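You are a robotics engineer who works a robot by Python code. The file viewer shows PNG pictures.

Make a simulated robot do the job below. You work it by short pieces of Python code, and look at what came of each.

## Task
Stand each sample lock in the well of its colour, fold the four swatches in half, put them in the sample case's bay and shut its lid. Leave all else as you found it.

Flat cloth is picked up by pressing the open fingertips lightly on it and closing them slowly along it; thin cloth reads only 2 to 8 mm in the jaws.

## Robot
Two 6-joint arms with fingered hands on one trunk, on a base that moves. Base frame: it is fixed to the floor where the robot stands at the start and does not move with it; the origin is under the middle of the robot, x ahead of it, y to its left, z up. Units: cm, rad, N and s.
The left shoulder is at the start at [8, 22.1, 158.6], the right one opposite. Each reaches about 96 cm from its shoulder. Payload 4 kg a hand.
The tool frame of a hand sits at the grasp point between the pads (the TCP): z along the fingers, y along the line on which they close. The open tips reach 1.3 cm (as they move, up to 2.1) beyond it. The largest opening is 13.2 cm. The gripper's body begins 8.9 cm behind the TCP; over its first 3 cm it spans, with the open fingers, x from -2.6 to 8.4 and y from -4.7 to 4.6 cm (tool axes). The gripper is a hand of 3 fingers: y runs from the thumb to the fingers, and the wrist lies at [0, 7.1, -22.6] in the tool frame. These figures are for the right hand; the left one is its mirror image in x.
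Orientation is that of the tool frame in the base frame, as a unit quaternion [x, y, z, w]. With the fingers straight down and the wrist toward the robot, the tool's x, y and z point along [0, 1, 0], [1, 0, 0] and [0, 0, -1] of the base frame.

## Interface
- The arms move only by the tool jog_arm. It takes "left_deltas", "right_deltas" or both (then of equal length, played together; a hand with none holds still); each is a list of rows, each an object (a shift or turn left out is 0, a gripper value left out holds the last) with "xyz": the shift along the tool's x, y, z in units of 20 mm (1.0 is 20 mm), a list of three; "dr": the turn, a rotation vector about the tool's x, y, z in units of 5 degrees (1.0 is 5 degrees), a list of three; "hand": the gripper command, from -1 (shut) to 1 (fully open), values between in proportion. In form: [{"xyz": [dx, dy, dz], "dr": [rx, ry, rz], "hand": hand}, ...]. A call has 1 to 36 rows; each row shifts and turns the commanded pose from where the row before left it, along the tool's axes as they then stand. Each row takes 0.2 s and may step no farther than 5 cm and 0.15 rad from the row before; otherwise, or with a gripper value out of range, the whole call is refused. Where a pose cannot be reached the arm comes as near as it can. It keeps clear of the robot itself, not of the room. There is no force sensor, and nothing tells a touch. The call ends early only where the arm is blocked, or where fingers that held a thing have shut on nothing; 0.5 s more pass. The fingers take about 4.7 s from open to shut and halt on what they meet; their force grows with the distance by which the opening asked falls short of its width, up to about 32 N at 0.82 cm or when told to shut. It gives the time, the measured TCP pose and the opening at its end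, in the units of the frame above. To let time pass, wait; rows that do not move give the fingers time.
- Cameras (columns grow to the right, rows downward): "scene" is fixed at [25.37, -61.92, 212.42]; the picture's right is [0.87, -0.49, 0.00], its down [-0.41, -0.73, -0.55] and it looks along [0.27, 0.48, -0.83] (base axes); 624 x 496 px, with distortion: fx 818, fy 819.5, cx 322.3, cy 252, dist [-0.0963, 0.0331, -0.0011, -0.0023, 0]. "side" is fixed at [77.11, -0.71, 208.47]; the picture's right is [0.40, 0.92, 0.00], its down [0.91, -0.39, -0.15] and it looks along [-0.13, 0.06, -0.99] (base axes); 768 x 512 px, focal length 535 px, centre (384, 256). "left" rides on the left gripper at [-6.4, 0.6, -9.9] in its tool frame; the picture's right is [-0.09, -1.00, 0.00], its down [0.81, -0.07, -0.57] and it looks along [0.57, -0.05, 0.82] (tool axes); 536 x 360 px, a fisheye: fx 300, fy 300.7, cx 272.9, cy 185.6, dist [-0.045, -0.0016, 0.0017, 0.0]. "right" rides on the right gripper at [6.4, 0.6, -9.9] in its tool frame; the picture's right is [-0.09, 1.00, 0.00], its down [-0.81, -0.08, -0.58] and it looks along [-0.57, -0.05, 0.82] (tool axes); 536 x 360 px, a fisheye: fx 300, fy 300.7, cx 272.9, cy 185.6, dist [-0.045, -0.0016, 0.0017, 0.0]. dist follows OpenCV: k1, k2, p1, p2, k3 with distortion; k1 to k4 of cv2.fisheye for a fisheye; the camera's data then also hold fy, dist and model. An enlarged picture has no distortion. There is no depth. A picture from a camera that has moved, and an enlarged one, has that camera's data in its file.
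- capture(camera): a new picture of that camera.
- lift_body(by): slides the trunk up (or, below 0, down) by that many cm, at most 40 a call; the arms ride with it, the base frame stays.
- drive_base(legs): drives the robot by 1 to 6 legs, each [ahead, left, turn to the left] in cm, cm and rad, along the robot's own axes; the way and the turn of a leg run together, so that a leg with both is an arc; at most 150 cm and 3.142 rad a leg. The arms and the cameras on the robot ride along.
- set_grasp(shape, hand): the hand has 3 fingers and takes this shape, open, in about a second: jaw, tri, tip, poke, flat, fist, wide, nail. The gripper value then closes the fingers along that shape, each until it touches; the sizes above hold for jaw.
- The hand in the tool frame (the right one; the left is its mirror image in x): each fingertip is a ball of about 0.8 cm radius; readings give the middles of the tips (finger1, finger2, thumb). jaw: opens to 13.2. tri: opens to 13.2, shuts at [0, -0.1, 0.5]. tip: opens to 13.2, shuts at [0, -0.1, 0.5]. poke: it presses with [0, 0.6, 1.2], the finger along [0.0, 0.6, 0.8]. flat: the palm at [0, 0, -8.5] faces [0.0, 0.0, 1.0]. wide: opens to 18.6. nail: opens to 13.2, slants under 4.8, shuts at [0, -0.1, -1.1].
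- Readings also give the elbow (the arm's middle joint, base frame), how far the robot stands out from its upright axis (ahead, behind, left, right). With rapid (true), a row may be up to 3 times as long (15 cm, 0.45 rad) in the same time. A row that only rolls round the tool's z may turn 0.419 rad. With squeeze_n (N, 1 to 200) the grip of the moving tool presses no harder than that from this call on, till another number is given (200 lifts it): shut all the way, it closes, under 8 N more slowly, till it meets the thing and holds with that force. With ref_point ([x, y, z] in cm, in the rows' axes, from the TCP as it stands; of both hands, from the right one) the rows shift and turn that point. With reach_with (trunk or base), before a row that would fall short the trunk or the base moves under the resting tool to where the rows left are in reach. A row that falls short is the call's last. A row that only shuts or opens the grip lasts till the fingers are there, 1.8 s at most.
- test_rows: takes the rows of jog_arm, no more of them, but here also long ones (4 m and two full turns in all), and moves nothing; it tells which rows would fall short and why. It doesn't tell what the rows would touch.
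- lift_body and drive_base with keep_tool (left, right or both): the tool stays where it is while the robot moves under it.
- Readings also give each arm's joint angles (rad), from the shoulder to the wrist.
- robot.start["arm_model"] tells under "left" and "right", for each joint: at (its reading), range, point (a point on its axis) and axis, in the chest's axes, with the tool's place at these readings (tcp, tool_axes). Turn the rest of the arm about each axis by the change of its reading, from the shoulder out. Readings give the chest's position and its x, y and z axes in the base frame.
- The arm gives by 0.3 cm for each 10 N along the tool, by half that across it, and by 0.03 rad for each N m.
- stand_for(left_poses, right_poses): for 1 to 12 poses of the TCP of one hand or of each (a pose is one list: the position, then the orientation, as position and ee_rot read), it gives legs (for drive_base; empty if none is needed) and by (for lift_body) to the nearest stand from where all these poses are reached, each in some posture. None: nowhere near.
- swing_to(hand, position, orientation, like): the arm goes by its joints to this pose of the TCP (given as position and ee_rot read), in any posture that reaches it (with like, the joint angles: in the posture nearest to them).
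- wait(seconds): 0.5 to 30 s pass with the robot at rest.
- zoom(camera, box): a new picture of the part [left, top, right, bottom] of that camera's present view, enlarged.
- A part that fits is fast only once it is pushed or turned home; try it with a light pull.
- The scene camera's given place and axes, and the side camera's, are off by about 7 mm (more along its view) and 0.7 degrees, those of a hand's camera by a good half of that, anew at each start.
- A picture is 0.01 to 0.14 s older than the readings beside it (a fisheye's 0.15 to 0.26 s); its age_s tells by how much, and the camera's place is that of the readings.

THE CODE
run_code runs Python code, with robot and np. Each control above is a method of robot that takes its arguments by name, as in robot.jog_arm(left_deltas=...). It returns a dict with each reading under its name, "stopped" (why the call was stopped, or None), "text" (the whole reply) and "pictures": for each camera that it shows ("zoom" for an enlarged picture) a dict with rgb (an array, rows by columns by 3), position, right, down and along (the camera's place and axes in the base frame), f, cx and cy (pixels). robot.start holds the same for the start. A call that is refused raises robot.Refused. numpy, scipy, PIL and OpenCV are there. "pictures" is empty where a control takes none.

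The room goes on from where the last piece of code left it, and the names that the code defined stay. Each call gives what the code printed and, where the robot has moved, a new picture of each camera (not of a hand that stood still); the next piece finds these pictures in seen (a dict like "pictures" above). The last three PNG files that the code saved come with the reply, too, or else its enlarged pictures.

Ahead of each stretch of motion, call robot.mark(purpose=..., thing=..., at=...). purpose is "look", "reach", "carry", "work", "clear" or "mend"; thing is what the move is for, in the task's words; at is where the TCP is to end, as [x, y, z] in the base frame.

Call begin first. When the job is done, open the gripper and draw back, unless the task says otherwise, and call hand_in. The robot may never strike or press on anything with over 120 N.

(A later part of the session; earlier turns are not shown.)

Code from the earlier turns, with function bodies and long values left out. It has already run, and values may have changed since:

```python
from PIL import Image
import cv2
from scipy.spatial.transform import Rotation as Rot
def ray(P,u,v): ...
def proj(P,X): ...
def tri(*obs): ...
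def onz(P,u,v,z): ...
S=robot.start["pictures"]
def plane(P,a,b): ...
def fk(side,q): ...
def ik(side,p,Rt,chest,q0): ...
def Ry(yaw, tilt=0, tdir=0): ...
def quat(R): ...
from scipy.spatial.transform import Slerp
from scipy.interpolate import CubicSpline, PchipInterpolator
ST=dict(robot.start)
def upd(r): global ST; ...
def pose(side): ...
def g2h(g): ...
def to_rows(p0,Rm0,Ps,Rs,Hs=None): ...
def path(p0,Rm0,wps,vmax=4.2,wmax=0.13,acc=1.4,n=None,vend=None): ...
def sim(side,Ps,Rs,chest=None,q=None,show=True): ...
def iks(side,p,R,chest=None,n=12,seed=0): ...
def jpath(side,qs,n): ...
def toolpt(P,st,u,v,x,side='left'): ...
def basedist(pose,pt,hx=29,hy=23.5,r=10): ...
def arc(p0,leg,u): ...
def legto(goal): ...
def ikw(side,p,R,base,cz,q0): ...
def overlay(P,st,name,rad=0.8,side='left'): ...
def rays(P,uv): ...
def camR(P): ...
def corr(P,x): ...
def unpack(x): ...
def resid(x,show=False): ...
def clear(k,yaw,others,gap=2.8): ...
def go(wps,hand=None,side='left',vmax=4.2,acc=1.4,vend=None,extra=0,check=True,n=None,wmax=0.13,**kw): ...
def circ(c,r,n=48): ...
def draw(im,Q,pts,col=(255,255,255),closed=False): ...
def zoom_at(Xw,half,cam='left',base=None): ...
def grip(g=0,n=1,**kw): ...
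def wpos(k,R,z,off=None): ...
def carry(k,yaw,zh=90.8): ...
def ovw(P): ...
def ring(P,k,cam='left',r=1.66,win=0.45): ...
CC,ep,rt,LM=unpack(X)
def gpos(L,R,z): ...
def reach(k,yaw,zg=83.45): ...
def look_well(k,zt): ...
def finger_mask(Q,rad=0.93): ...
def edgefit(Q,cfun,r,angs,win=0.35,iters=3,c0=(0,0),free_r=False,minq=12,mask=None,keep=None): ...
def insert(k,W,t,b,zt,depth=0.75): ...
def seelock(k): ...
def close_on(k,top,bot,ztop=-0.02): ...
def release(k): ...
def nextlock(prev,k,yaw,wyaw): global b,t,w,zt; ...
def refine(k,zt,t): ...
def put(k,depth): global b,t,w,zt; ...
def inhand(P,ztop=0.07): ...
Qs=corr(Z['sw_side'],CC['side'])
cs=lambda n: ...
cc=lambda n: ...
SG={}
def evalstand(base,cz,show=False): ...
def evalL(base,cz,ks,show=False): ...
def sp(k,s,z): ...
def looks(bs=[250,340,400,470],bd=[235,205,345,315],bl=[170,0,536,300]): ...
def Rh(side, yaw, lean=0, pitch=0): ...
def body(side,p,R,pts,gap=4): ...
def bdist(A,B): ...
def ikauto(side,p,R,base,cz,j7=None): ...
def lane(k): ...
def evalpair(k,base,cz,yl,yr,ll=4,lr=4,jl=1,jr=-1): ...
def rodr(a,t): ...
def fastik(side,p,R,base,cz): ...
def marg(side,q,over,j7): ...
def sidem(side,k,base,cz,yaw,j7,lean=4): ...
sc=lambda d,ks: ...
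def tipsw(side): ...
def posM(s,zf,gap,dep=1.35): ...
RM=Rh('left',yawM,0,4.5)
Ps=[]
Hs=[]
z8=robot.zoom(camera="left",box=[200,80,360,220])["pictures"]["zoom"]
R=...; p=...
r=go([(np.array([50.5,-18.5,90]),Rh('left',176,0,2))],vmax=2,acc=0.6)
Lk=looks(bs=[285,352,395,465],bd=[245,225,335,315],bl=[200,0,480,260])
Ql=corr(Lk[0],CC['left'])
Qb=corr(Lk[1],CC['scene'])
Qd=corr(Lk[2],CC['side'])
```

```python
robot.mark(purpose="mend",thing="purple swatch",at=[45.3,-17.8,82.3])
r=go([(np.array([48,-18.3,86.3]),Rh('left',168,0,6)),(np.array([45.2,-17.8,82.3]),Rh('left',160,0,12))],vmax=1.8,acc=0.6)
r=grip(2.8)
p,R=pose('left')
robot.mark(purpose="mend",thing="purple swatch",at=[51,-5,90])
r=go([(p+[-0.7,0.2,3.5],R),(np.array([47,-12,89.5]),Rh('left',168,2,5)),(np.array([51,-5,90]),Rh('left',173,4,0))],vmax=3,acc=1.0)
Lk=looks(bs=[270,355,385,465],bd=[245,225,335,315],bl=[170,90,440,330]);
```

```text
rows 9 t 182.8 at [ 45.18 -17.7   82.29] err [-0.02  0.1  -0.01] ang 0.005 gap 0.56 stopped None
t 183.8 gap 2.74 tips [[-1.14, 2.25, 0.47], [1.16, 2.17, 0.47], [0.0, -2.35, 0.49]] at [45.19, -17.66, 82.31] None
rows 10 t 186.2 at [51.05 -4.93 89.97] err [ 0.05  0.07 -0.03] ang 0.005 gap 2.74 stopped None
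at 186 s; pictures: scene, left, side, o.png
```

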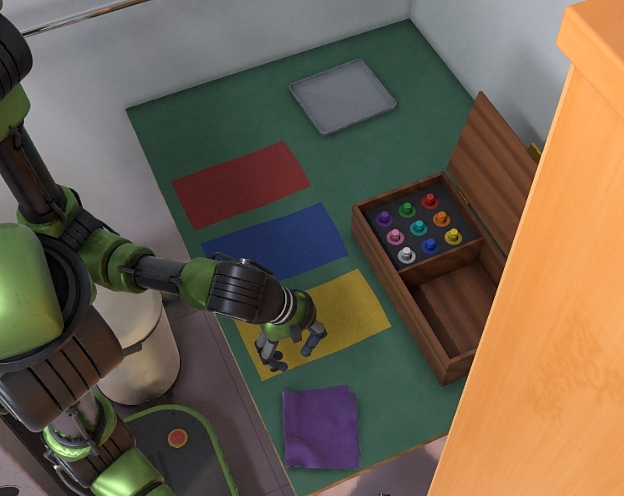

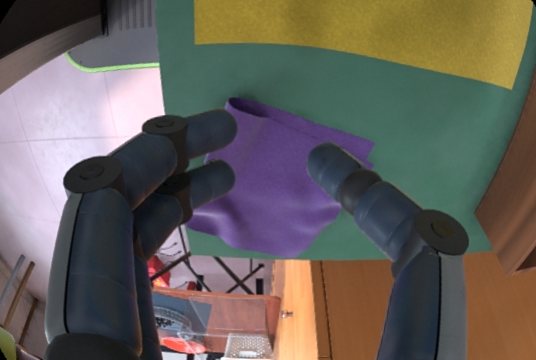

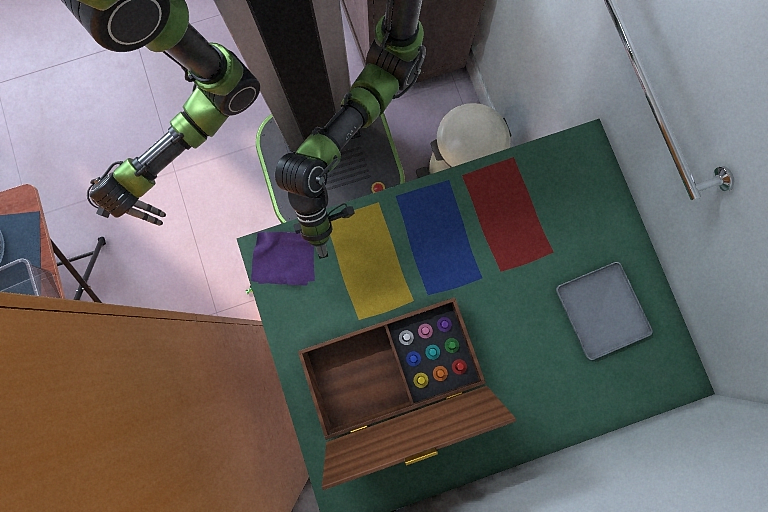

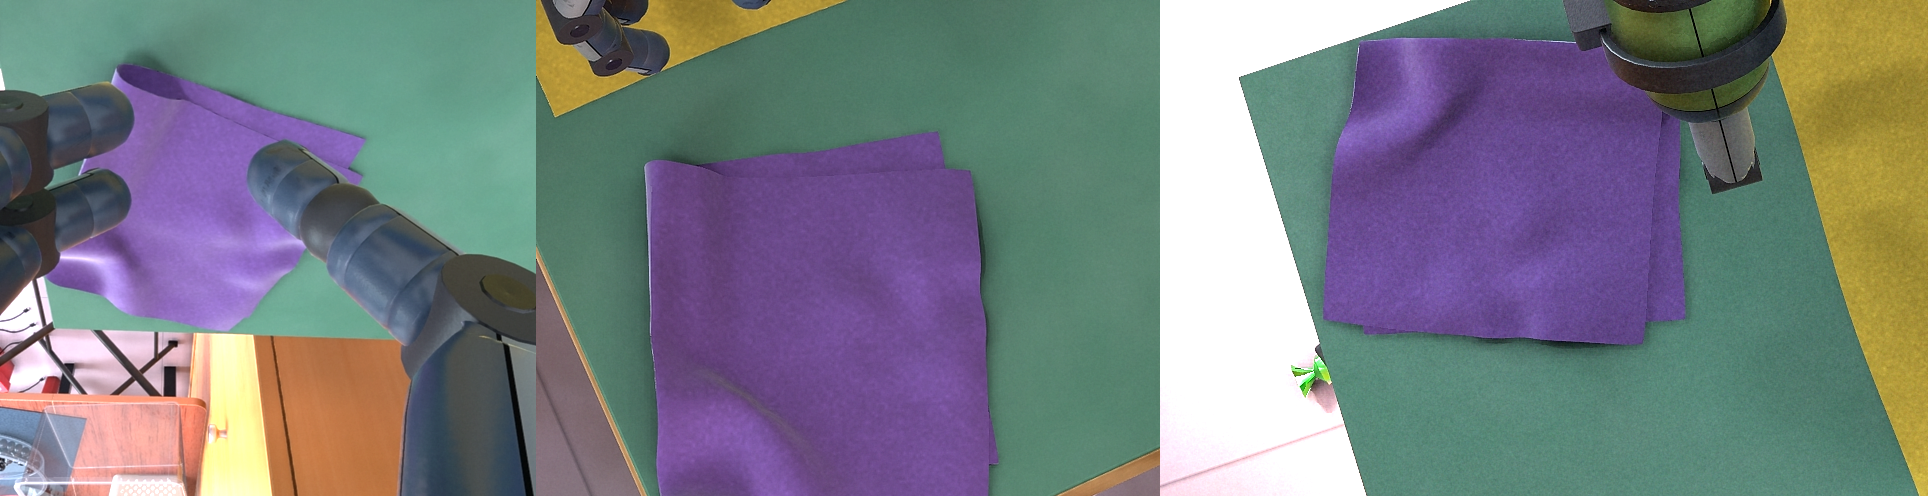

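```python
def path2(wl,wr,vmax=4.2,wmax=0.13,acc=1.4,vend=None):
    """both hands through equally many waypoints, on one clock"""
    D=[]
    for side,w in (('left',wl),('right',wr)):
        p,R=pose(side);P=np.array([p]+[np.array(a[0],float) for a in w]);Rr=Rot.from_matrix(np.array([R]+[a[1] for a in w]))
        D.append((P,Rr))
    seg=np.max([np.maximum(np.linalg.norm(np.diff(P,axis=0),axis=1),(Rr[1:]*Rr[:-1].inv()).magnitude()*vmax/wmax) for P,Rr in D],axis=0)+1e-3
    s=np.r_[0,np.cumsum(seg)];u=np.linspace(0,s[-1],800);F=[(PchipInterpolator(s,P),Slerp(s,Rr)) for P,Rr in D]
    dl=np.max([np.maximum(np.linalg.norm(np.diff(a(u),axis=0),axis=1),(b(u)[1:]*b(u)[:-1].inv()).magnitude()*vmax/wmax) for a,b in F],axis=0)+1e-9
    L=np.r_[0,np.cumsum(dl)];Lm=(L[1:]+L[:-1])/2
    v=np.minimum(vmax,np.minimum(np.sqrt(2*acc*Lm),np.sqrt(2*(vend or acc)*(L[-1]-Lm))))
    t=np.r_[0,np.cumsum(dl/v)];N=int(np.ceil(t[-1]))
    ui=np.clip(np.interp(np.arange(1,N+1)/N*t[-1],t,u),0,s[-1])
    return [(list(a(ui)),list(b(ui).as_matrix())) for a,b in F]
CU=np.array([0.9966,-0.0823,0]);CV=np.array([0.0823,0.9966,0]);CO=np.array([76.06,18.09,0])   # case axes, near-left corner
def boxd(C,lo,hi):
    d=np.maximum(np.array(lo)-C,C-np.array(hi));return np.linalg.norm(np.maximum(d,0),axis=1)+np.minimum(d.max(1),0)
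CW=37.1;CD=19.8
def envd(B,lid=True):
    C,r=B;L=np.c_[(C-CO)@CU,(C-CO)@CV,C[:,2]];o={}
    o['walls']=min((boxd(L,lo,hi)-r).min() for lo,hi in (((0,-CW,79.9),(1,0,88.85)),((CD-1,-CW,79.9),(CD,0,88.85)),((0,-CW,79.9),(CD,-CW+1,88.85)),((0,-17.6,79.9),(CD,0,88.85))))
    if lid:
        a=np.radians(12.8);M=np.c_[(L[:,0]-20.5)*np.cos(a)-(L[:,2]-89)*np.sin(a),L[:,1],(L[:,0]-20.5)*np.sin(a)+(L[:,2]-89)*np.cos(a)]
        o['lid']=(boxd(M,(0,-CW,0),(1,0,22))-r).min()
    o['table']=(boxd(L,(-31.2,-44.7,77),(45,52,79.9))-r).min()
    o['ward']=(boxd(C,(53,-140,0),(115,-37.5,200))-r).min()
    o['rail']=(boxd(C,(0,61,108),(79,70,116))-r).min()
    return o
def check2(PP,gap=4,j7=(None,-1),verbose=False,cz=None,base=None):
    base=base if base is not None else ST['robot x, y, heading'];cz=cz or ST['chest position'][2]
    jl=j7[0] or np.sign(ST['left_joint angles'][6]);out=dict(mL=9,mR=9,arms=99)
    for i in range(len(PP[0][0])):
        Bs=[];row=[]
        for side,(Ps,Rs),j in zip(('left','right'),PP,(jl,j7[1])):
            q,over,pts=fastik(side,Ps[i],Rs[i],base,cz);m=marg(side,q,over,j);k='m'+side[0].upper();out[k]=min(out[k],m)
            B=body(side,Ps[i],Rs[i],pts,gap);Bs.append(B);row+=[Ps[i],q,round(m,2)]
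            for kk,v in envd(B).items(): out[kk]=min(out.get(kk,99),v)
        d=bdist(*Bs);out['arms']=min(out['arms'],d)
        if verbose: print(i,*row,round(d,1))
    return {k:round(float(v),2) for k,v in out.items()}
def rows2(PP,HL=None,HR=None):
    n=len(PP[0][0]);f=lambda H:H if (H is None or isinstance(H,list)) else [g2h(H)]*n
    return to_rows(*pose('left'),*PP[0],f(HL)),to_rows(*pose('right'),*PP[1],f(HR))
def run2(PP,HL=None,HR=None,tail=None,**kw):
    rl,rr=rows2(PP,HL,HR)
    if tail: rl=rl+tail;rr=rr+tail
    r=upd(robot.jog_arm(left_deltas=rl,right_deltas=rr,**kw))
    for side,(Ps,Rs) in zip(('left','right'),PP):
        p,R=pose(side);print(side,p,'err',p-Ps[-1],'ang %.3f'%Rot.from_matrix(R@Rs[-1].T).magnitude(),'gap',ST[side+'_finger_gap'],ST[side+'_fingertips'])
    print('rows',len(rl),'t',ST['clock'],'stopped',r['stopped']);return r
def lanep(k,s,z,w=5.0):
    g=SG[k];v=np.array([-g['u'][1],g['u'][0]]);c=g['n']+s*g['u']
    return np.r_[c+w*v,z],np.r_[c-w*v,z]
k='yellow';yw=SG[k]['yaw']+180
RL_=Rh('left',yw,3.5,-1);RR_=Rh('right',yw,3.5,-1)
hl,hr=lanep(k,13.35,84.5)
pL,RL0=pose('left')
wl=[(pL+[1,2,0],RL0),(pL+[4,7,0],RL_),(hl+[-2,0.5,4],RL_),(hl,RL_)]
wr=[((28,-40,84),Ry(75)),((38,-26,91),Ry(120)),((52,-9,90),Rh('right',162,4)),(hr,RR_)]
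PP=path2(wl,wr);print(check2(PP,gap=7,verbose=True))
print(robot.test_rows(**dict(zip(('left_deltas','right_deltas'),rows2(PP,4.5,4.5))))['text'])
```

```text
0 [51.09 -4.83 89.97] [-0.85 -0.01  0.    1.95 -0.46 -1.4  -2.32] 0.6 [ 22.78 -46.21  75.1 ] [ 1.12 -0.31  0.    1.79 -0.65 -1.17 -1.95] 0.75 17.2
1 [51.22 -4.56 89.97] [-0.85 -0.01  0.    1.95 -0.46 -1.4  -2.33] 0.61 [ 23.62 -45.26  76.84] [ 1.09 -0.34  0.    1.87 -0.63 -1.18 -2.01] 0.7 17.1
2 [51.45 -4.09 89.97] [-0.83 -0.02  0.    1.96 -0.45 -1.4  -2.34] 0.61 [ 24.98 -43.69  79.51] [ 1.03 -0.39  0.    1.98 -0.6  -1.2  -2.09] 0.58 17.0
3 [51.75 -3.5  89.97] [-0.82 -0.03  0.    1.97 -0.44 -1.39 -2.35] 0.6 [ 26.57 -41.78  82.18] [ 0.95 -0.44  0.    2.09 -0.56 -1.22 -2.18] 0.47 17.5
4 [52.09 -2.86 89.97] [-0.8  -0.03  0.    1.97 -0.43 -1.39 -2.37] 0.59 [ 28.18 -39.77  84.19] [ 0.87 -0.48  0.    2.18 -0.54 -1.24 -2.24] 0.39 18.5
5 [52.49 -2.16 89.97] [-0.78 -0.04  0.    1.98 -0.43 -1.38 -2.38] 0.59 [ 29.75 -37.68  85.87] [ 0.77 -0.52  0.    2.25 -0.52 -1.25 -2.29] 0.31 19.8
6 [52.95 -1.42 89.97] [-0.76 -0.04  0.    1.98 -0.42 -1.38 -2.4 ] 0.58 [ 31.29 -35.51  87.46] [ 0.66 -0.56  0.    2.32 -0.5  -1.27 -2.32] 0.25 21.6
7 [53.46 -0.63 89.97] [-0.73 -0.05  0.    1.99 -0.41 -1.38 -2.41] 0.58 [ 32.84 -33.26  88.87] [ 0.54 -0.58  0.    2.37 -0.49 -1.29 -2.34] 0.2 20.7
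8 [53.99  0.22 89.97] [-0.71 -0.05  0.    1.99 -0.4  -1.38 -2.43] 0.57 [ 34.45 -30.91  90.  ] [ 0.41 -0.6   0.    2.41 -0.49 -1.31 -2.35] 0.16 19.4
9 [54.54  1.13 89.97] [-0.68 -0.05  0.    2.   -0.39 -1.38 -2.45] 0.55 [ 36.18 -28.47  90.74] [ 0.27 -0.6   0.    2.43 -0.49 -1.34 -2.35] 0.13 18.1
10 [55.07  2.1  89.97] [-0.65 -0.06  0.    2.   -0.37 -1.37 -2.47] 0.53 [ 38.07 -25.91  91.  ] [ 0.12 -0.58  0.    2.43 -0.5  -1.36 -2.35] 0.13 16.8
11 [55.59  3.4  89.91] [-0.61 -0.07  0.    2.02 -0.35 -1.36 -2.51] 0.49 [ 40.2  -23.16  90.97] [-0.01 -0.56  0.    2.42 -0.49 -1.37 -2.35] 0.15 15.8
12 [56.12  5.03 89.76] [-0.56 -0.09  0.    2.03 -0.33 -1.34 -2.55] 0.45 [ 42.57 -20.18  90.87] [-0.13 -0.51  0.    2.39 -0.47 -1.37 -2.36] 0.18 14.9
13 [56.65  6.73 89.52] [-0.51 -0.11  0.    2.04 -0.3  -1.32 -2.59] 0.41 [ 45.09 -17.08  90.72] [-0.23 -0.45  0.    2.35 -0.45 -1.37 -2.38] 0.22 13.9
14 [57.21  8.2  89.19] [-0.47 -0.12  0.    2.04 -0.27 -1.3  -2.63] 0.37 [ 47.7  -13.96  90.5 ] [-0.31 -0.38  0.    2.3  -0.42 -1.36 -2.43] 0.27 12.7
15 [57.79  9.15 88.8 ] [-0.43 -0.12  0.    2.03 -0.25 -1.28 -2.66] 0.34 [ 50.31 -10.92  90.22] [-0.36 -0.31  0.    2.24 -0.37 -1.34 -2.49] 0.33 11.2
16 [58.43  9.35 88.27] [-0.42 -0.11  0.    2.01 -0.24 -1.26 -2.67] 0.33 [52.92 -7.97 89.76] [-0.41 -0.23  0.    2.16 -0.33 -1.31 -2.55] 0.41 8.9
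17 [59.11  9.3  87.06] [-0.41 -0.1   0.    1.96 -0.24 -1.22 -2.67] 0.33 [55.53 -5.16 88.15] [-0.45 -0.15  0.    2.04 -0.3  -1.27 -2.58] 0.43 6.1
18 [59.69  9.13 85.72] [-0.4  -0.09  0.    1.91 -0.24 -1.18 -2.67] 0.34 [57.65 -2.95 86.24] [-0.48 -0.09  0.    1.92 -0.28 -1.21 -2.6 ] 0.4 3.9
19 [60.06  8.94 84.84] [-0.4  -0.09  0.    1.88 -0.24 -1.16 -2.66] 0.34 [58.95 -1.63 84.98] [-0.49 -0.05  0.    1.84 -0.27 -1.17 -2.62] 0.38 2.4
20 [60.2   8.85 84.5 ] [-0.4  -0.08  0.    1.87 -0.25 -1.15 -2.66] 0.35 [59.45 -1.12 84.5 ] [-0.5  -0.03  0.    1.81 -0.26 -1.15 -2.63] 0.37 1.8
{'mL': 0.33, 'mR': 0.13, 'arms': 1.8, 'walls': 7.69, 'lid': 28.19, 'table': 3.25, 'ward': 12.04, 'rail': 26.58}
right hand would fall short: row 5, 6, 7, 8, 9, 10, 11, 12, 13, 14 (row 5: the arm would meet the robot's body; short by 3.3 cm and 0.122 rad; no clear posture reaches the last pose from here; it does with the base 0.0 cm ahead and 10.0 to the left; it does with the tool turned by [0.401, 0.349, 0.017] rad about the base axes; with reach_with the robot looks for a place from which the rows are in reach)
left fingertips at the last pose, as now bent (base frame): [[58.1, 10.1, 84.0], [57.9, 7.7, 84.1], [62.5, 8.6, 84.0]]
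right fingertips at the last pose, as now bent (base frame): [[52.0, -1.6, 84.1], [52.2, 0.8, 84.3], [66.9, -1.5, 84.0]]
at 186 s; pictures: scene, side
```

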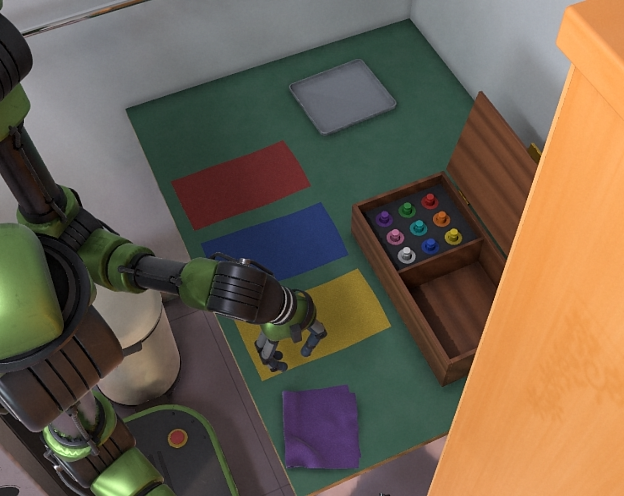

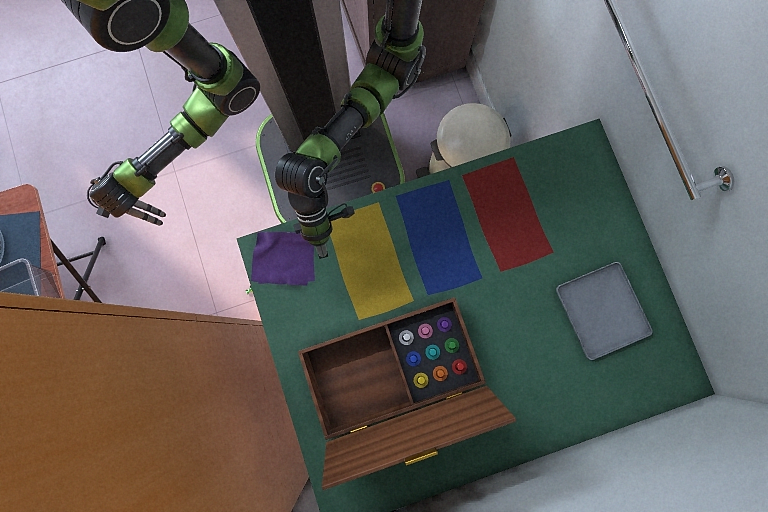

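```python
wr=[((33.5,-42,84),Ry(75)),((44,-26,91),Ry(120)),((54,-9,89.5),Rh('right',162,4)),(hr,RR_)]
PP=path2(wl,wr);print(check2(PP,gap=7))
tr=robot.test_rows(**dict(zip(('left_deltas','right_deltas'),rows2(PP,4.5,4.5))));print(tr['text'])
if 'every row is in reach' in tr['text']:
    robot.mark(purpose="reach",thing="yellow swatch",at=lanep('yellow',13.35,81.4)[1].tolist())
    r=run2(PP,4.5,4.5)
```

```text
{'mL': 0.33, 'mR': 0.24, 'arms': 1.8, 'walls': 7.69, 'lid': 28.19, 'table': 3.25, 'ward': 7.38, 'rail': 26.56}
right hand would fall short: row 9, 10, 11 (row 9: the arm would meet the robot's body; short by 2.2 cm and 0.087 rad; no clear posture reaches the last pose from here; it does with the base 0.0 cm ahead and 10.0 to the left; it does with the tool turned by [0.401, 0.349, 0.017] rad about the base axes; with reach_with the robot looks for a place from which the rows are in reach)
left fingertips at the last pose, as now bent (base frame): [[58.1, 10.1, 84.0], [57.9, 7.7, 84.2], [62.5, 8.5, 84.0]]
right fingertips at the last pose, as now bent (base frame): [[52.0, -1.6, 84.1], [52.2, 0.8, 84.3], [66.9, -1.5, 84.0]]
at 186 s; pictures: scene, side
```

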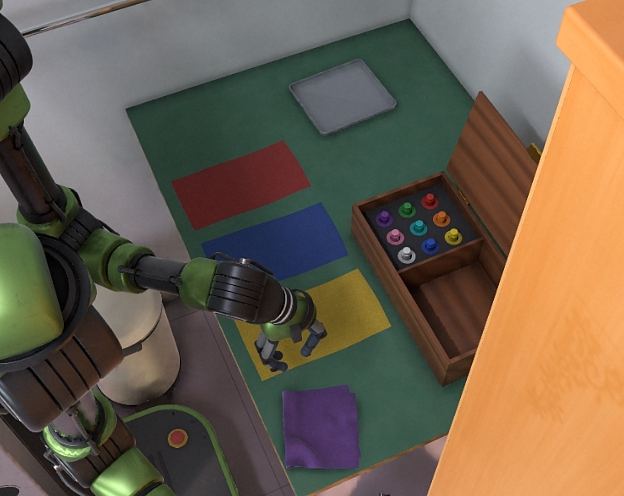

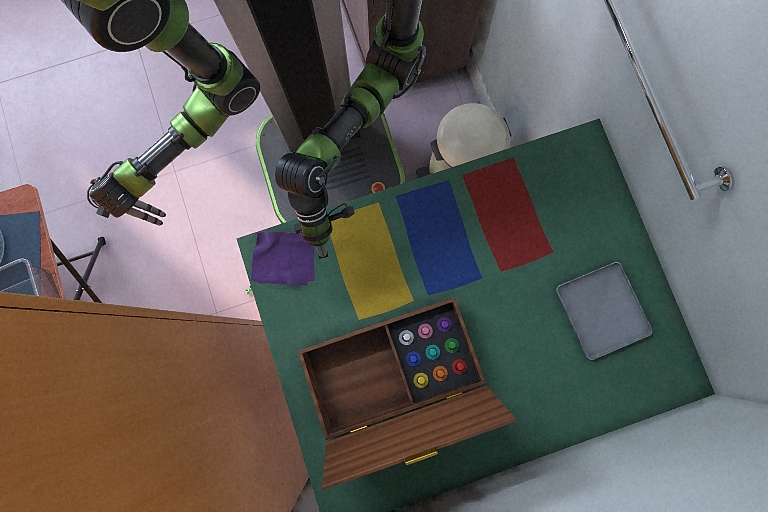

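```python
def qs(side,Ps,Rs): return [fastik(side,P,R,ST['robot x, y, heading'],ST['chest position'][2])[0] for P,R in zip(Ps,Rs)]
for i,q in enumerate(qs('right',*PP[1])[5:14]): print(i+6,q[:4])
wr=[((36,-42,84),Ry(68)),((47,-25,90),Ry(103)),((56,-9,89),Rh('right',155,4)),(hr,RR_)]
PP=path2(wl,wr);print(check2(PP,gap=8))
for i,q in enumerate(qs('right',*PP[1])[3:16]): print(i+4,q[:4])
tr=robot.test_rows(**dict(zip(('left_deltas','right_deltas'),rows2(PP,4.5,4.5))));print(tr['text'])
if 'every row is in reach' in tr['text']:
    robot.mark(purpose="reach",thing="yellow swatch",at=lanep('yellow',13.35,81.4)[1].tolist())
    r=run2(PP,4.5,4.5)
```

```text
6 [ 0.67 -0.35  0.    2.13]
7 [ 0.57 -0.37  0.    2.19]
8 [ 0.46 -0.39  0.    2.24]
9 [ 0.34 -0.4   0.    2.29]
10 [ 0.22 -0.41  0.    2.32]
11 [ 0.1  -0.4   0.    2.33]
12 [-0.01 -0.39  0.    2.32]
13 [-0.1  -0.37  0.    2.3 ]
14 [-0.18 -0.34  0.    2.27]
{'mL': 0.33, 'mR': 0.35, 'arms': 1.8, 'walls': 7.49, 'lid': 27.99, 'table': 3.26, 'ward': 6.38, 'rail': 26.56}
4 [ 0.84 -0.28  0.    1.94]
5 [ 0.72 -0.28  0.    2.  ]
6 [ 0.61 -0.27  0.    2.05]
7 [ 0.48 -0.28  0.    2.11]
8 [ 0.34 -0.29  0.    2.15]
9 [ 0.2  -0.29  0.    2.19]
10 [ 0.06 -0.28  0.    2.2 ]
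11 [-0.05 -0.27  0.    2.2 ]
12 [-0.13 -0.26  0.    2.19]
13 [-0.19 -0.24  0.    2.18]
14 [-0.24 -0.23  0.    2.16]
15 [-0.28 -0.21  0.    2.14]
16 [-0.32 -0.2   0.    2.12]
every row is in reach
left fingertips at the last pose, as now bent (base frame): [[58.1, 10.1, 84.0], [57.9, 7.7, 84.1], [62.5, 8.6, 84.0]]
right fingertips at the last pose, as now bent (base frame): [[52.0, -1.6, 84.1], [52.2, 0.7, 84.3], [66.9, -1.6, 84.1]]
left [60.21  8.79 84.49] err [ 0.01 -0.06 -0.01] ang 0.005 gap 4.4 [[-1.2, 3.09, 0.56], [1.17, 3.01, 0.54], [0.04, -3.11, 0.48]]
right [59.45 -1.09 84.52] err [0.   0.03 0.02] ang 0.005 gap 4.4 [[1.24, 2.96, 0.54], [-1.23, 2.95, 0.58], [0.0, -3.14, 0.36]]
rows 22 t 191.7 stopped None
at 192 s; pictures: scene, right, left, side
```

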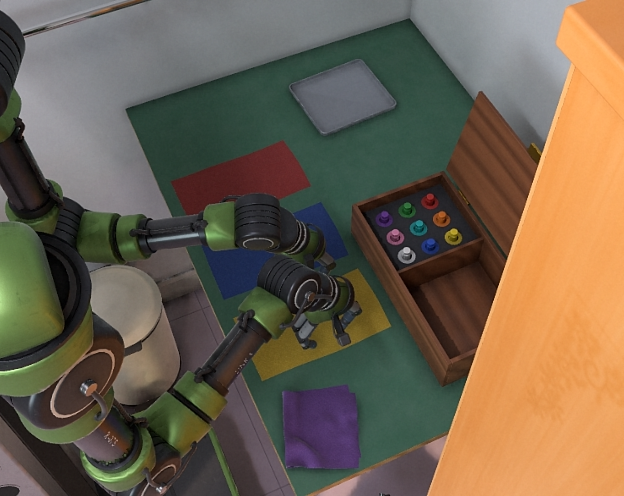

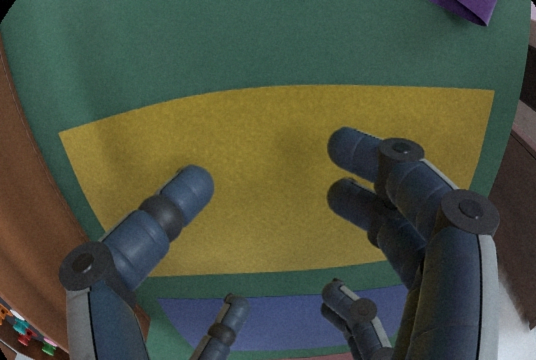

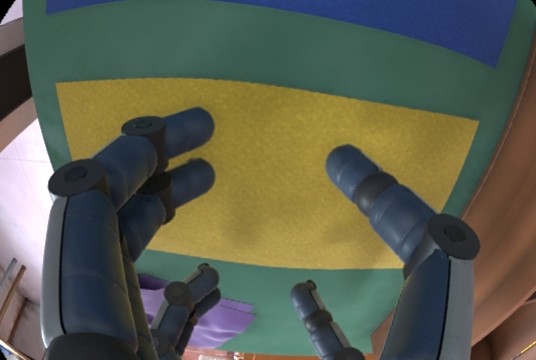

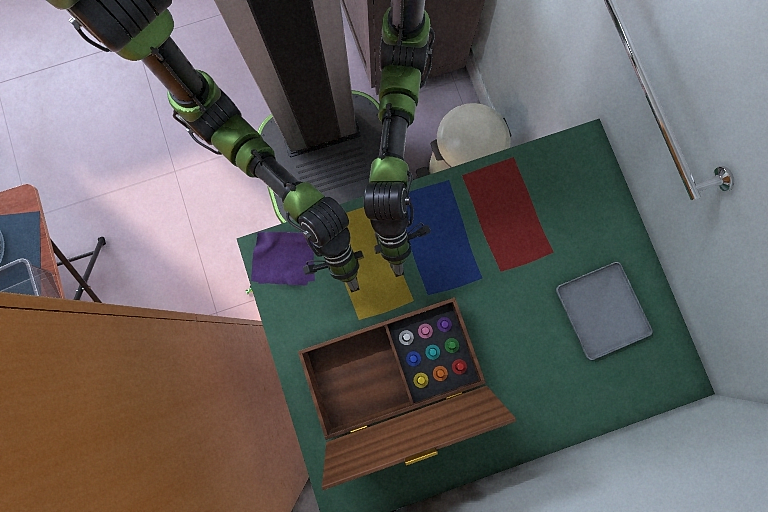

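```python
def rectify(Q,z,x0,x1,y0,y1,res=0.05):
    xs=np.arange(x1,x0,-res);ys=np.arange(y1,y0,-res);Xg,Yg=np.meshgrid(xs,ys,indexing='ij')
    uv=proj(Q,np.c_[Xg.ravel(),Yg.ravel(),np.full(Xg.size,z)]).reshape(*Xg.shape,2).astype(np.float32)
    return cv2.remap(Q['rgb'],uv[...,0],uv[...,1],cv2.INTER_LINEAR),xs,ys
im,xs,ys=rectify(Qs,80.0,40,80,-28,52,0.1);lab=cv2.cvtColor(cv2.GaussianBlur(im,(0,0),1.5),cv2.COLOR_RGB2LAB).astype(float)
for k in ('yellow','blue','red'):
    g=SG[k];v=np.array([-g['u'][1],g['u'][0]]);ix=lambda p:(int(round((80-p[0])/0.1)),int(round((52-p[1])/0.1)))
    ref=lab[ix(g['c'])][1:];ins=lambda p:np.linalg.norm(lab[ix(p)][1:]-ref)<np.linalg.norm(lab[ix(p)][1:]-lab[ix((70,50.5))][1:])
    ext=lambda c,d:next(t for t in np.arange(3,16,0.05) if not ins(c+t*d))
    g['l']=ext(g['c'],v);g['r']=ext(g['c'],-v)
    print(k,'left',g['l'],'right',g['r'],[(round(ext(g['c']+w*v,g['u']),2),round(ext(g['c']+w*v,-g['u']),2)) for w in (5,0,-5)])
def lanep(k,s,z,w=5.0):
    g=SG[k];v=np.array([-g['u'][1],g['u'][0]]);c=g['n']+s*g['u']+v*(g['l']-g['r'])/2
    return np.r_[c+w*v,z],np.r_[c-w*v,z]
def pinch2(pl,pr,Rl,Rr,gap,drop=0.3,shift=(0,0)):
    n=int(np.ceil(gap/0.55));f=np.arange(1,n+1)/n;H=[g2h(gap*(1-a)) for a in f];dz=drop*np.clip((f-0.5)/0.5,0,1)**1.5
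    rows=[]
    for R,sh in ((Rl,shift[0]),(Rr,shift[1])):
        Ps=[R@[0,sh*a,0]-[0,0,d] for a,d in zip(f,dz)];rows.append(to_rows(np.zeros(3),R,Ps,[R]*n,H)+[{'hand':-1}])
    r=upd(robot.jog_arm(left_deltas=rows[0],right_deltas=rows[1],squeeze_n=20))
    for side in ('left','right'): print(side,ST[side+'_position'],ST[side+'_finger_gap'],ST[side+'_fingertips'])
    print(ST['clock'],r['stopped']);return r
def handzoom(name='o.png',bl=[180,70,380,230],br=[170,90,370,250],extra=()):
    a=robot.zoom(camera="left",box=bl)["pictures"]["zoom"];b=robot.zoom(camera="right",box=br)["pictures"]["zoom"]
    L=[a,b]+[robot.zoom(camera=c,box=bx)["pictures"]["zoom"] for c,bx in extra]
    Image.fromarray(np.hstack([cv2.convertScaleAbs(x['rgb'][:496],alpha=1.35) for x in L])).save(name);return L
k='yellow';pl,pr=lanep(k,13.35,81.45)
r=run2(path2([(pl,RL_)],[(pr,RR_)],acc=1.0,vend=0.4))
robot.mark(purpose="work",thing="yellow swatch",at=pr.tolist())
r=pinch2(pl,pr,RL_,RR_,4.5)
handzoom();
```

```text
yellow left 6.7999999999999865 right 7.399999999999984 [(np.float64(12.95), np.float64(12.95)), (np.float64(13.25), np.float64(13.1)), (np.float64(13.0), np.float64(13.0))]
blue left 6.899999999999986 right 7.3499999999999845 [(np.float64(12.9), np.float64(13.0)), (np.float64(13.15), np.float64(13.05)), (np.float64(13.0), np.float64(13.0))]
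red left 6.849999999999986 right 7.299999999999985 [(np.float64(12.9), np.float64(13.05)), (np.float64(13.1), np.float64(13.1)), (np.float64(12.9), np.float64(13.0))]
left [60.17  8.56 81.58] err [-0.    0.01  0.13] ang 0.002 gap 4.4 [[-1.2, 3.09, 0.56], [1.17, 3.01, 0.54], [0.04, -3.11, 0.48]]
right [59.42 -1.38 81.54] err [-0.01  0.04  0.09] ang 0.006 gap 4.4 [[1.24, 2.96, 0.54], [-1.23, 2.95, 0.58], [0.0, -3.14, 0.36]]
rows 5 t 192.9 stopped None
left [60.15, 8.58, 81.52] 3.37 [[-1.22, 2.64, 0.54], [1.2, 2.44, 0.66], [-0.04, -2.51, 0.35]]
right [59.39, -1.4, 81.51] 3.17 [[1.23, 2.31, 0.52], [-1.24, 2.37, 0.49], [-0.01, -2.39, 0.45]]
194.0 stopped in row 2 (right hand): the held thing left the tool; the commanded pose is now the measured one
at 194 s; pictures: scene, right, left, side, o.png
```

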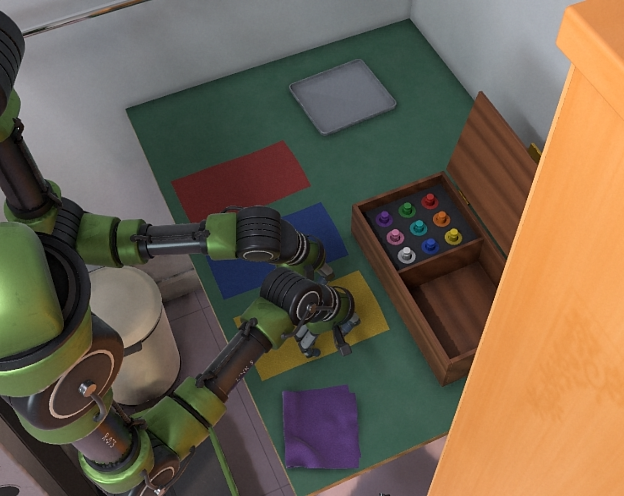

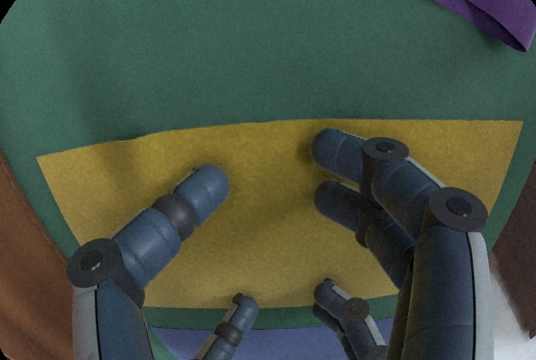

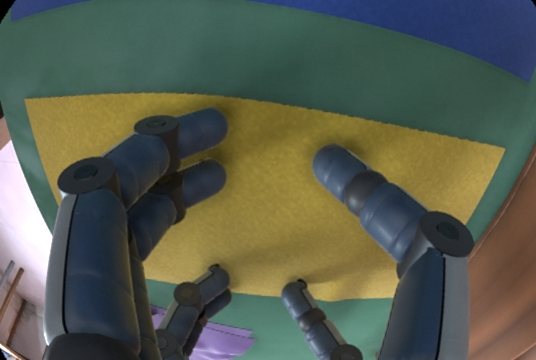

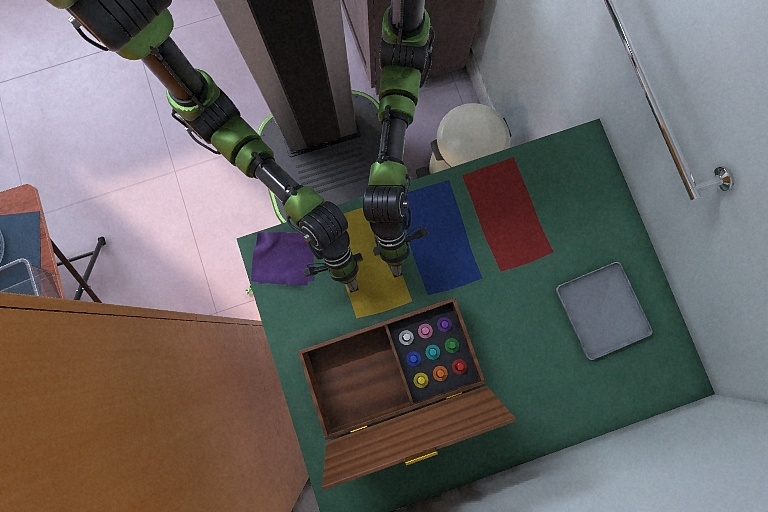

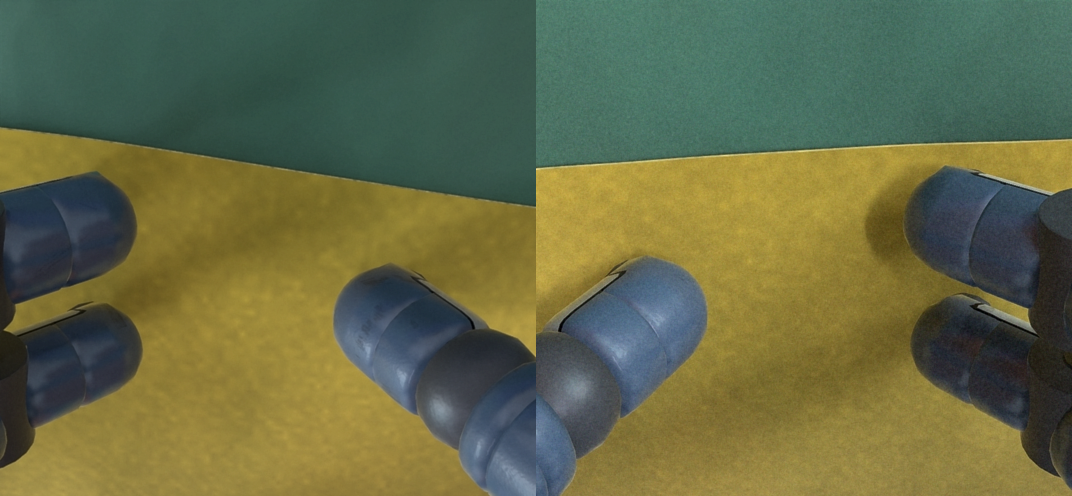

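```python
def pinch2(gap,press=0.0,drop=0.25,shift=(0,0)):
    n=int(np.ceil(gap/0.55))+1;f=np.arange(1,n+1)/n;dz=press+drop*np.clip((f-0.5)/0.5,0,1)
    rows=[]
    for side,sh in (('left',shift[0]),('right',shift[1])):
        R=pose(side)[1]
        Ps=[R@[0,sh*a,0]-[0,0,d] for a,d in zip(f,dz)];H=[-1]*n
        if press: Ps=[np.array([0,0,-press])]+Ps;H=[None]+H
        rw=to_rows(np.zeros(3),R,Ps,[R]*len(Ps),H)
        for a in rw:   # keep the rows on the clock
            if np.abs(a['xyz']).max()<1e-3: a['xyz'][2]+=0.004
        rows.append(rw+[{'hand':-1}])
    r=upd(robot.jog_arm(left_deltas=rows[0],right_deltas=rows[1],squeeze_n=20))
    for side in ('left','right'): print(side,ST[side+'_position'],ST[side+'_finger_gap'],ST[side+'_fingertips'])
    print(ST['clock'],r['stopped']);return r
r=pinch2(3.3,press=0.17,drop=0.2)
handzoom();
```

```text
left [60.14, 8.58, 81.5] 0.0 [[-1.28, 1.1, 0.23], [1.25, 0.13, 0.63], [0.01, 0.12, 0.1]]
right [59.41, -1.37, 81.51] 0.0 [[1.2, 1.03, 0.24], [-1.21, 0.65, 0.7], [-0.03, -0.36, 0.37]]
198.2 None
at 198 s; pictures: scene, right, left, side, o.png
```

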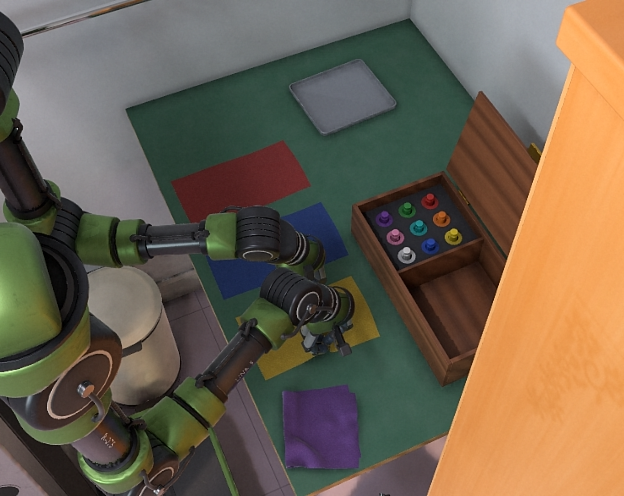

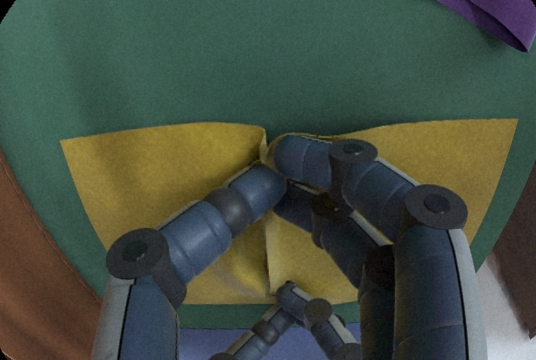

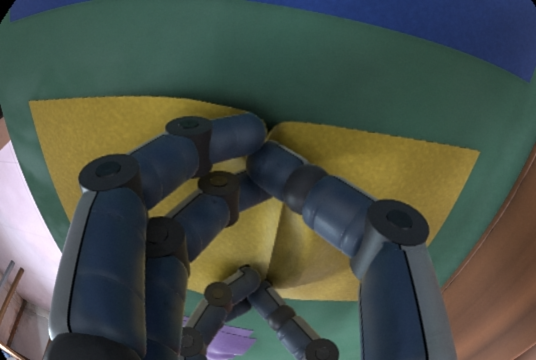

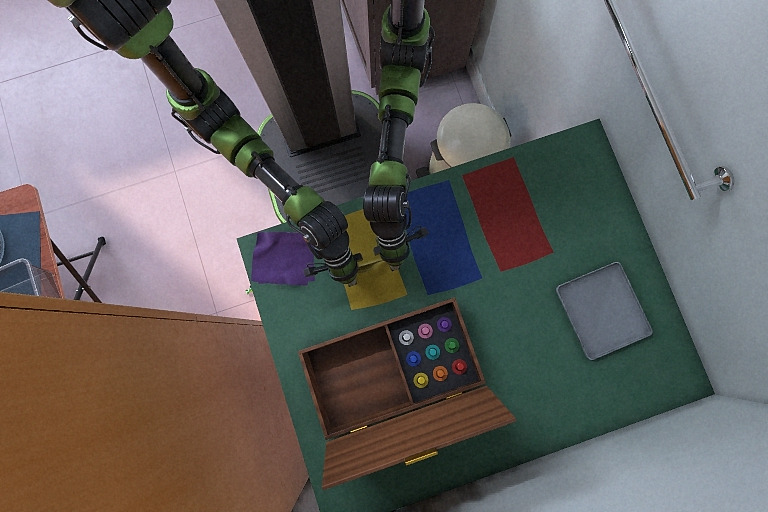

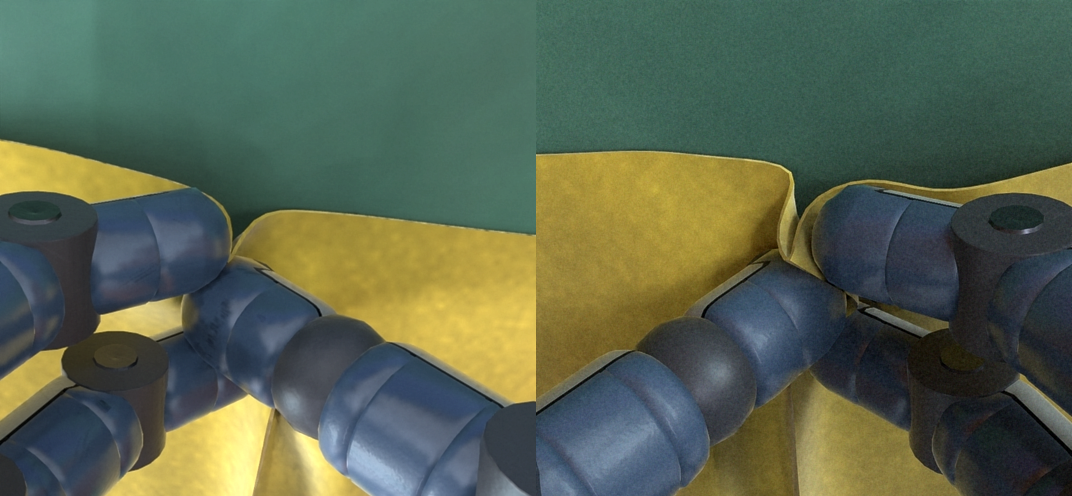

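```python
pl,pr=lanep(k,13.2,85.5)
robot.mark(purpose="work",thing="yellow swatch",at=lanep(k,7.5,95)[1].tolist())
r=run2(path2([(pl,RL_)],[(pr,RR_)],vmax=2,acc=0.6))
handzoom(bl=[130,50,430,330],br=[120,50,420,330]);
```

```text
left [60.04  8.54 85.09] err [ 0.01 -0.02 -0.41] ang 0.005 gap 0.0 [[-1.28, 1.1, 0.23], [1.25, 0.13, 0.63], [0.01, 0.12, 0.1]]
right [59.31 -1.36 85.08] err [ 0.03  0.05 -0.42] ang 0.008 gap 0.0 [[1.2, 1.03, 0.24], [-1.21, 0.65, 0.7], [0.0, -0.24, 0.29]]
rows 6 t 200.3 stopped None
at 201 s; pictures: scene, right, left, side, o.png
```

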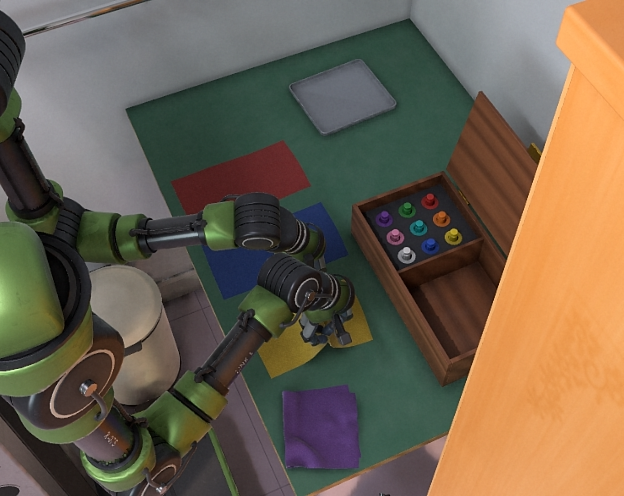

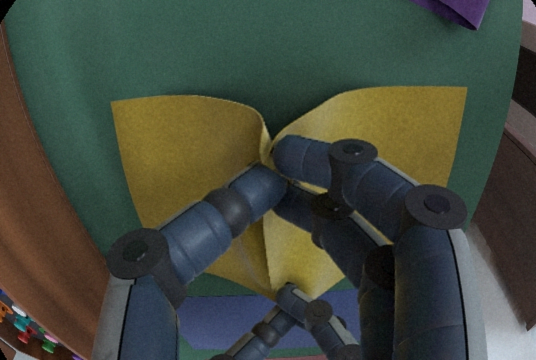

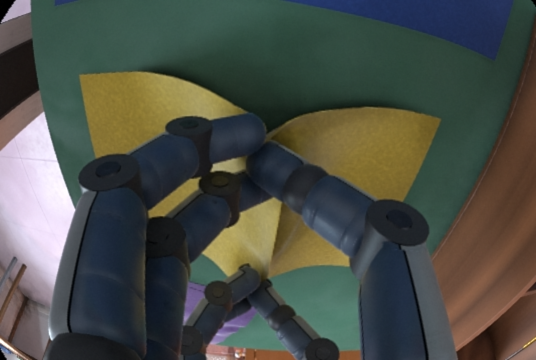

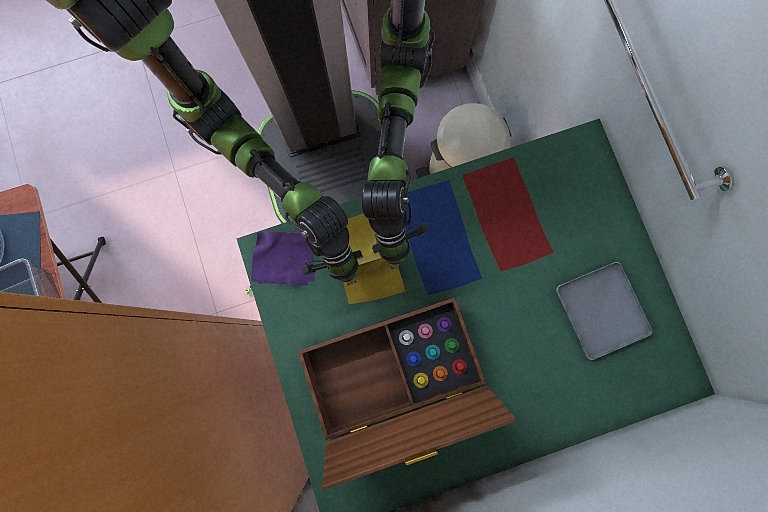

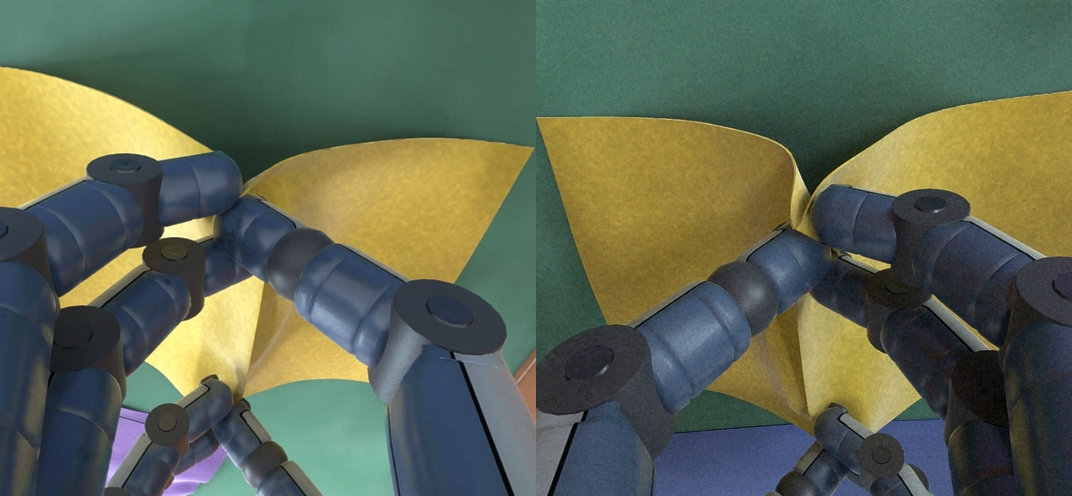

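```python
def lanepath(k,pts,Rl,Rr,w=5.0):
    P=[lanep(k,s,z,w) for s,z in pts];return [(a,Rl) for a,b in P],[(b,Rr) for a,b in P]
PP=path2(*lanepath(k,[(12,90),(7,95)],RL_,RR_),vmax=2,acc=0.6);print(check2(PP,gap=1))
tr=robot.test_rows(**dict(zip(('left_deltas','right_deltas'),rows2(PP))));print(tr['text'][:200])
if 'every row is in reach' in tr['text']:
    r=run2(PP)
    handzoom(bl=[130,20,430,330],br=[120,20,420,330],extra=[('scene',[220,240,400,400])]);
```

```text
{'mL': 0.31, 'mR': 0.34, 'arms': 1.62, 'walls': 9.07, 'lid': 29.53, 'table': 4.09, 'ward': 26.37, 'rail': 25.87}
every row is in reach
left fingertips at the last pose, as now bent (base frame): [[52.8, 10.2, 94.7], [53.5, 7.7, 94.5], [53.7, 9.0, 94.9]]
right fingertips at the last pose, as now bent (base frame)
left [53.79  8.98 94.93] err [-0.05 -0.05 -0.07] ang 0.002 gap 0.0 [[-1.28, 1.1, 0.23], [1.25, 0.13, 0.63], [0.01, 0.12, 0.1]]
right [53.07 -1.01 94.97] err [-0.02 -0.07 -0.03] ang 0.005 gap 0.0 [[1.2, 1.03, 0.24], [-1.16, 0.69, 0.68], [0.0, -0.24, 0.29]]
rows 10 t 206.3 stopped None
at 207 s; pictures: scene, right, left, side, o.png
```

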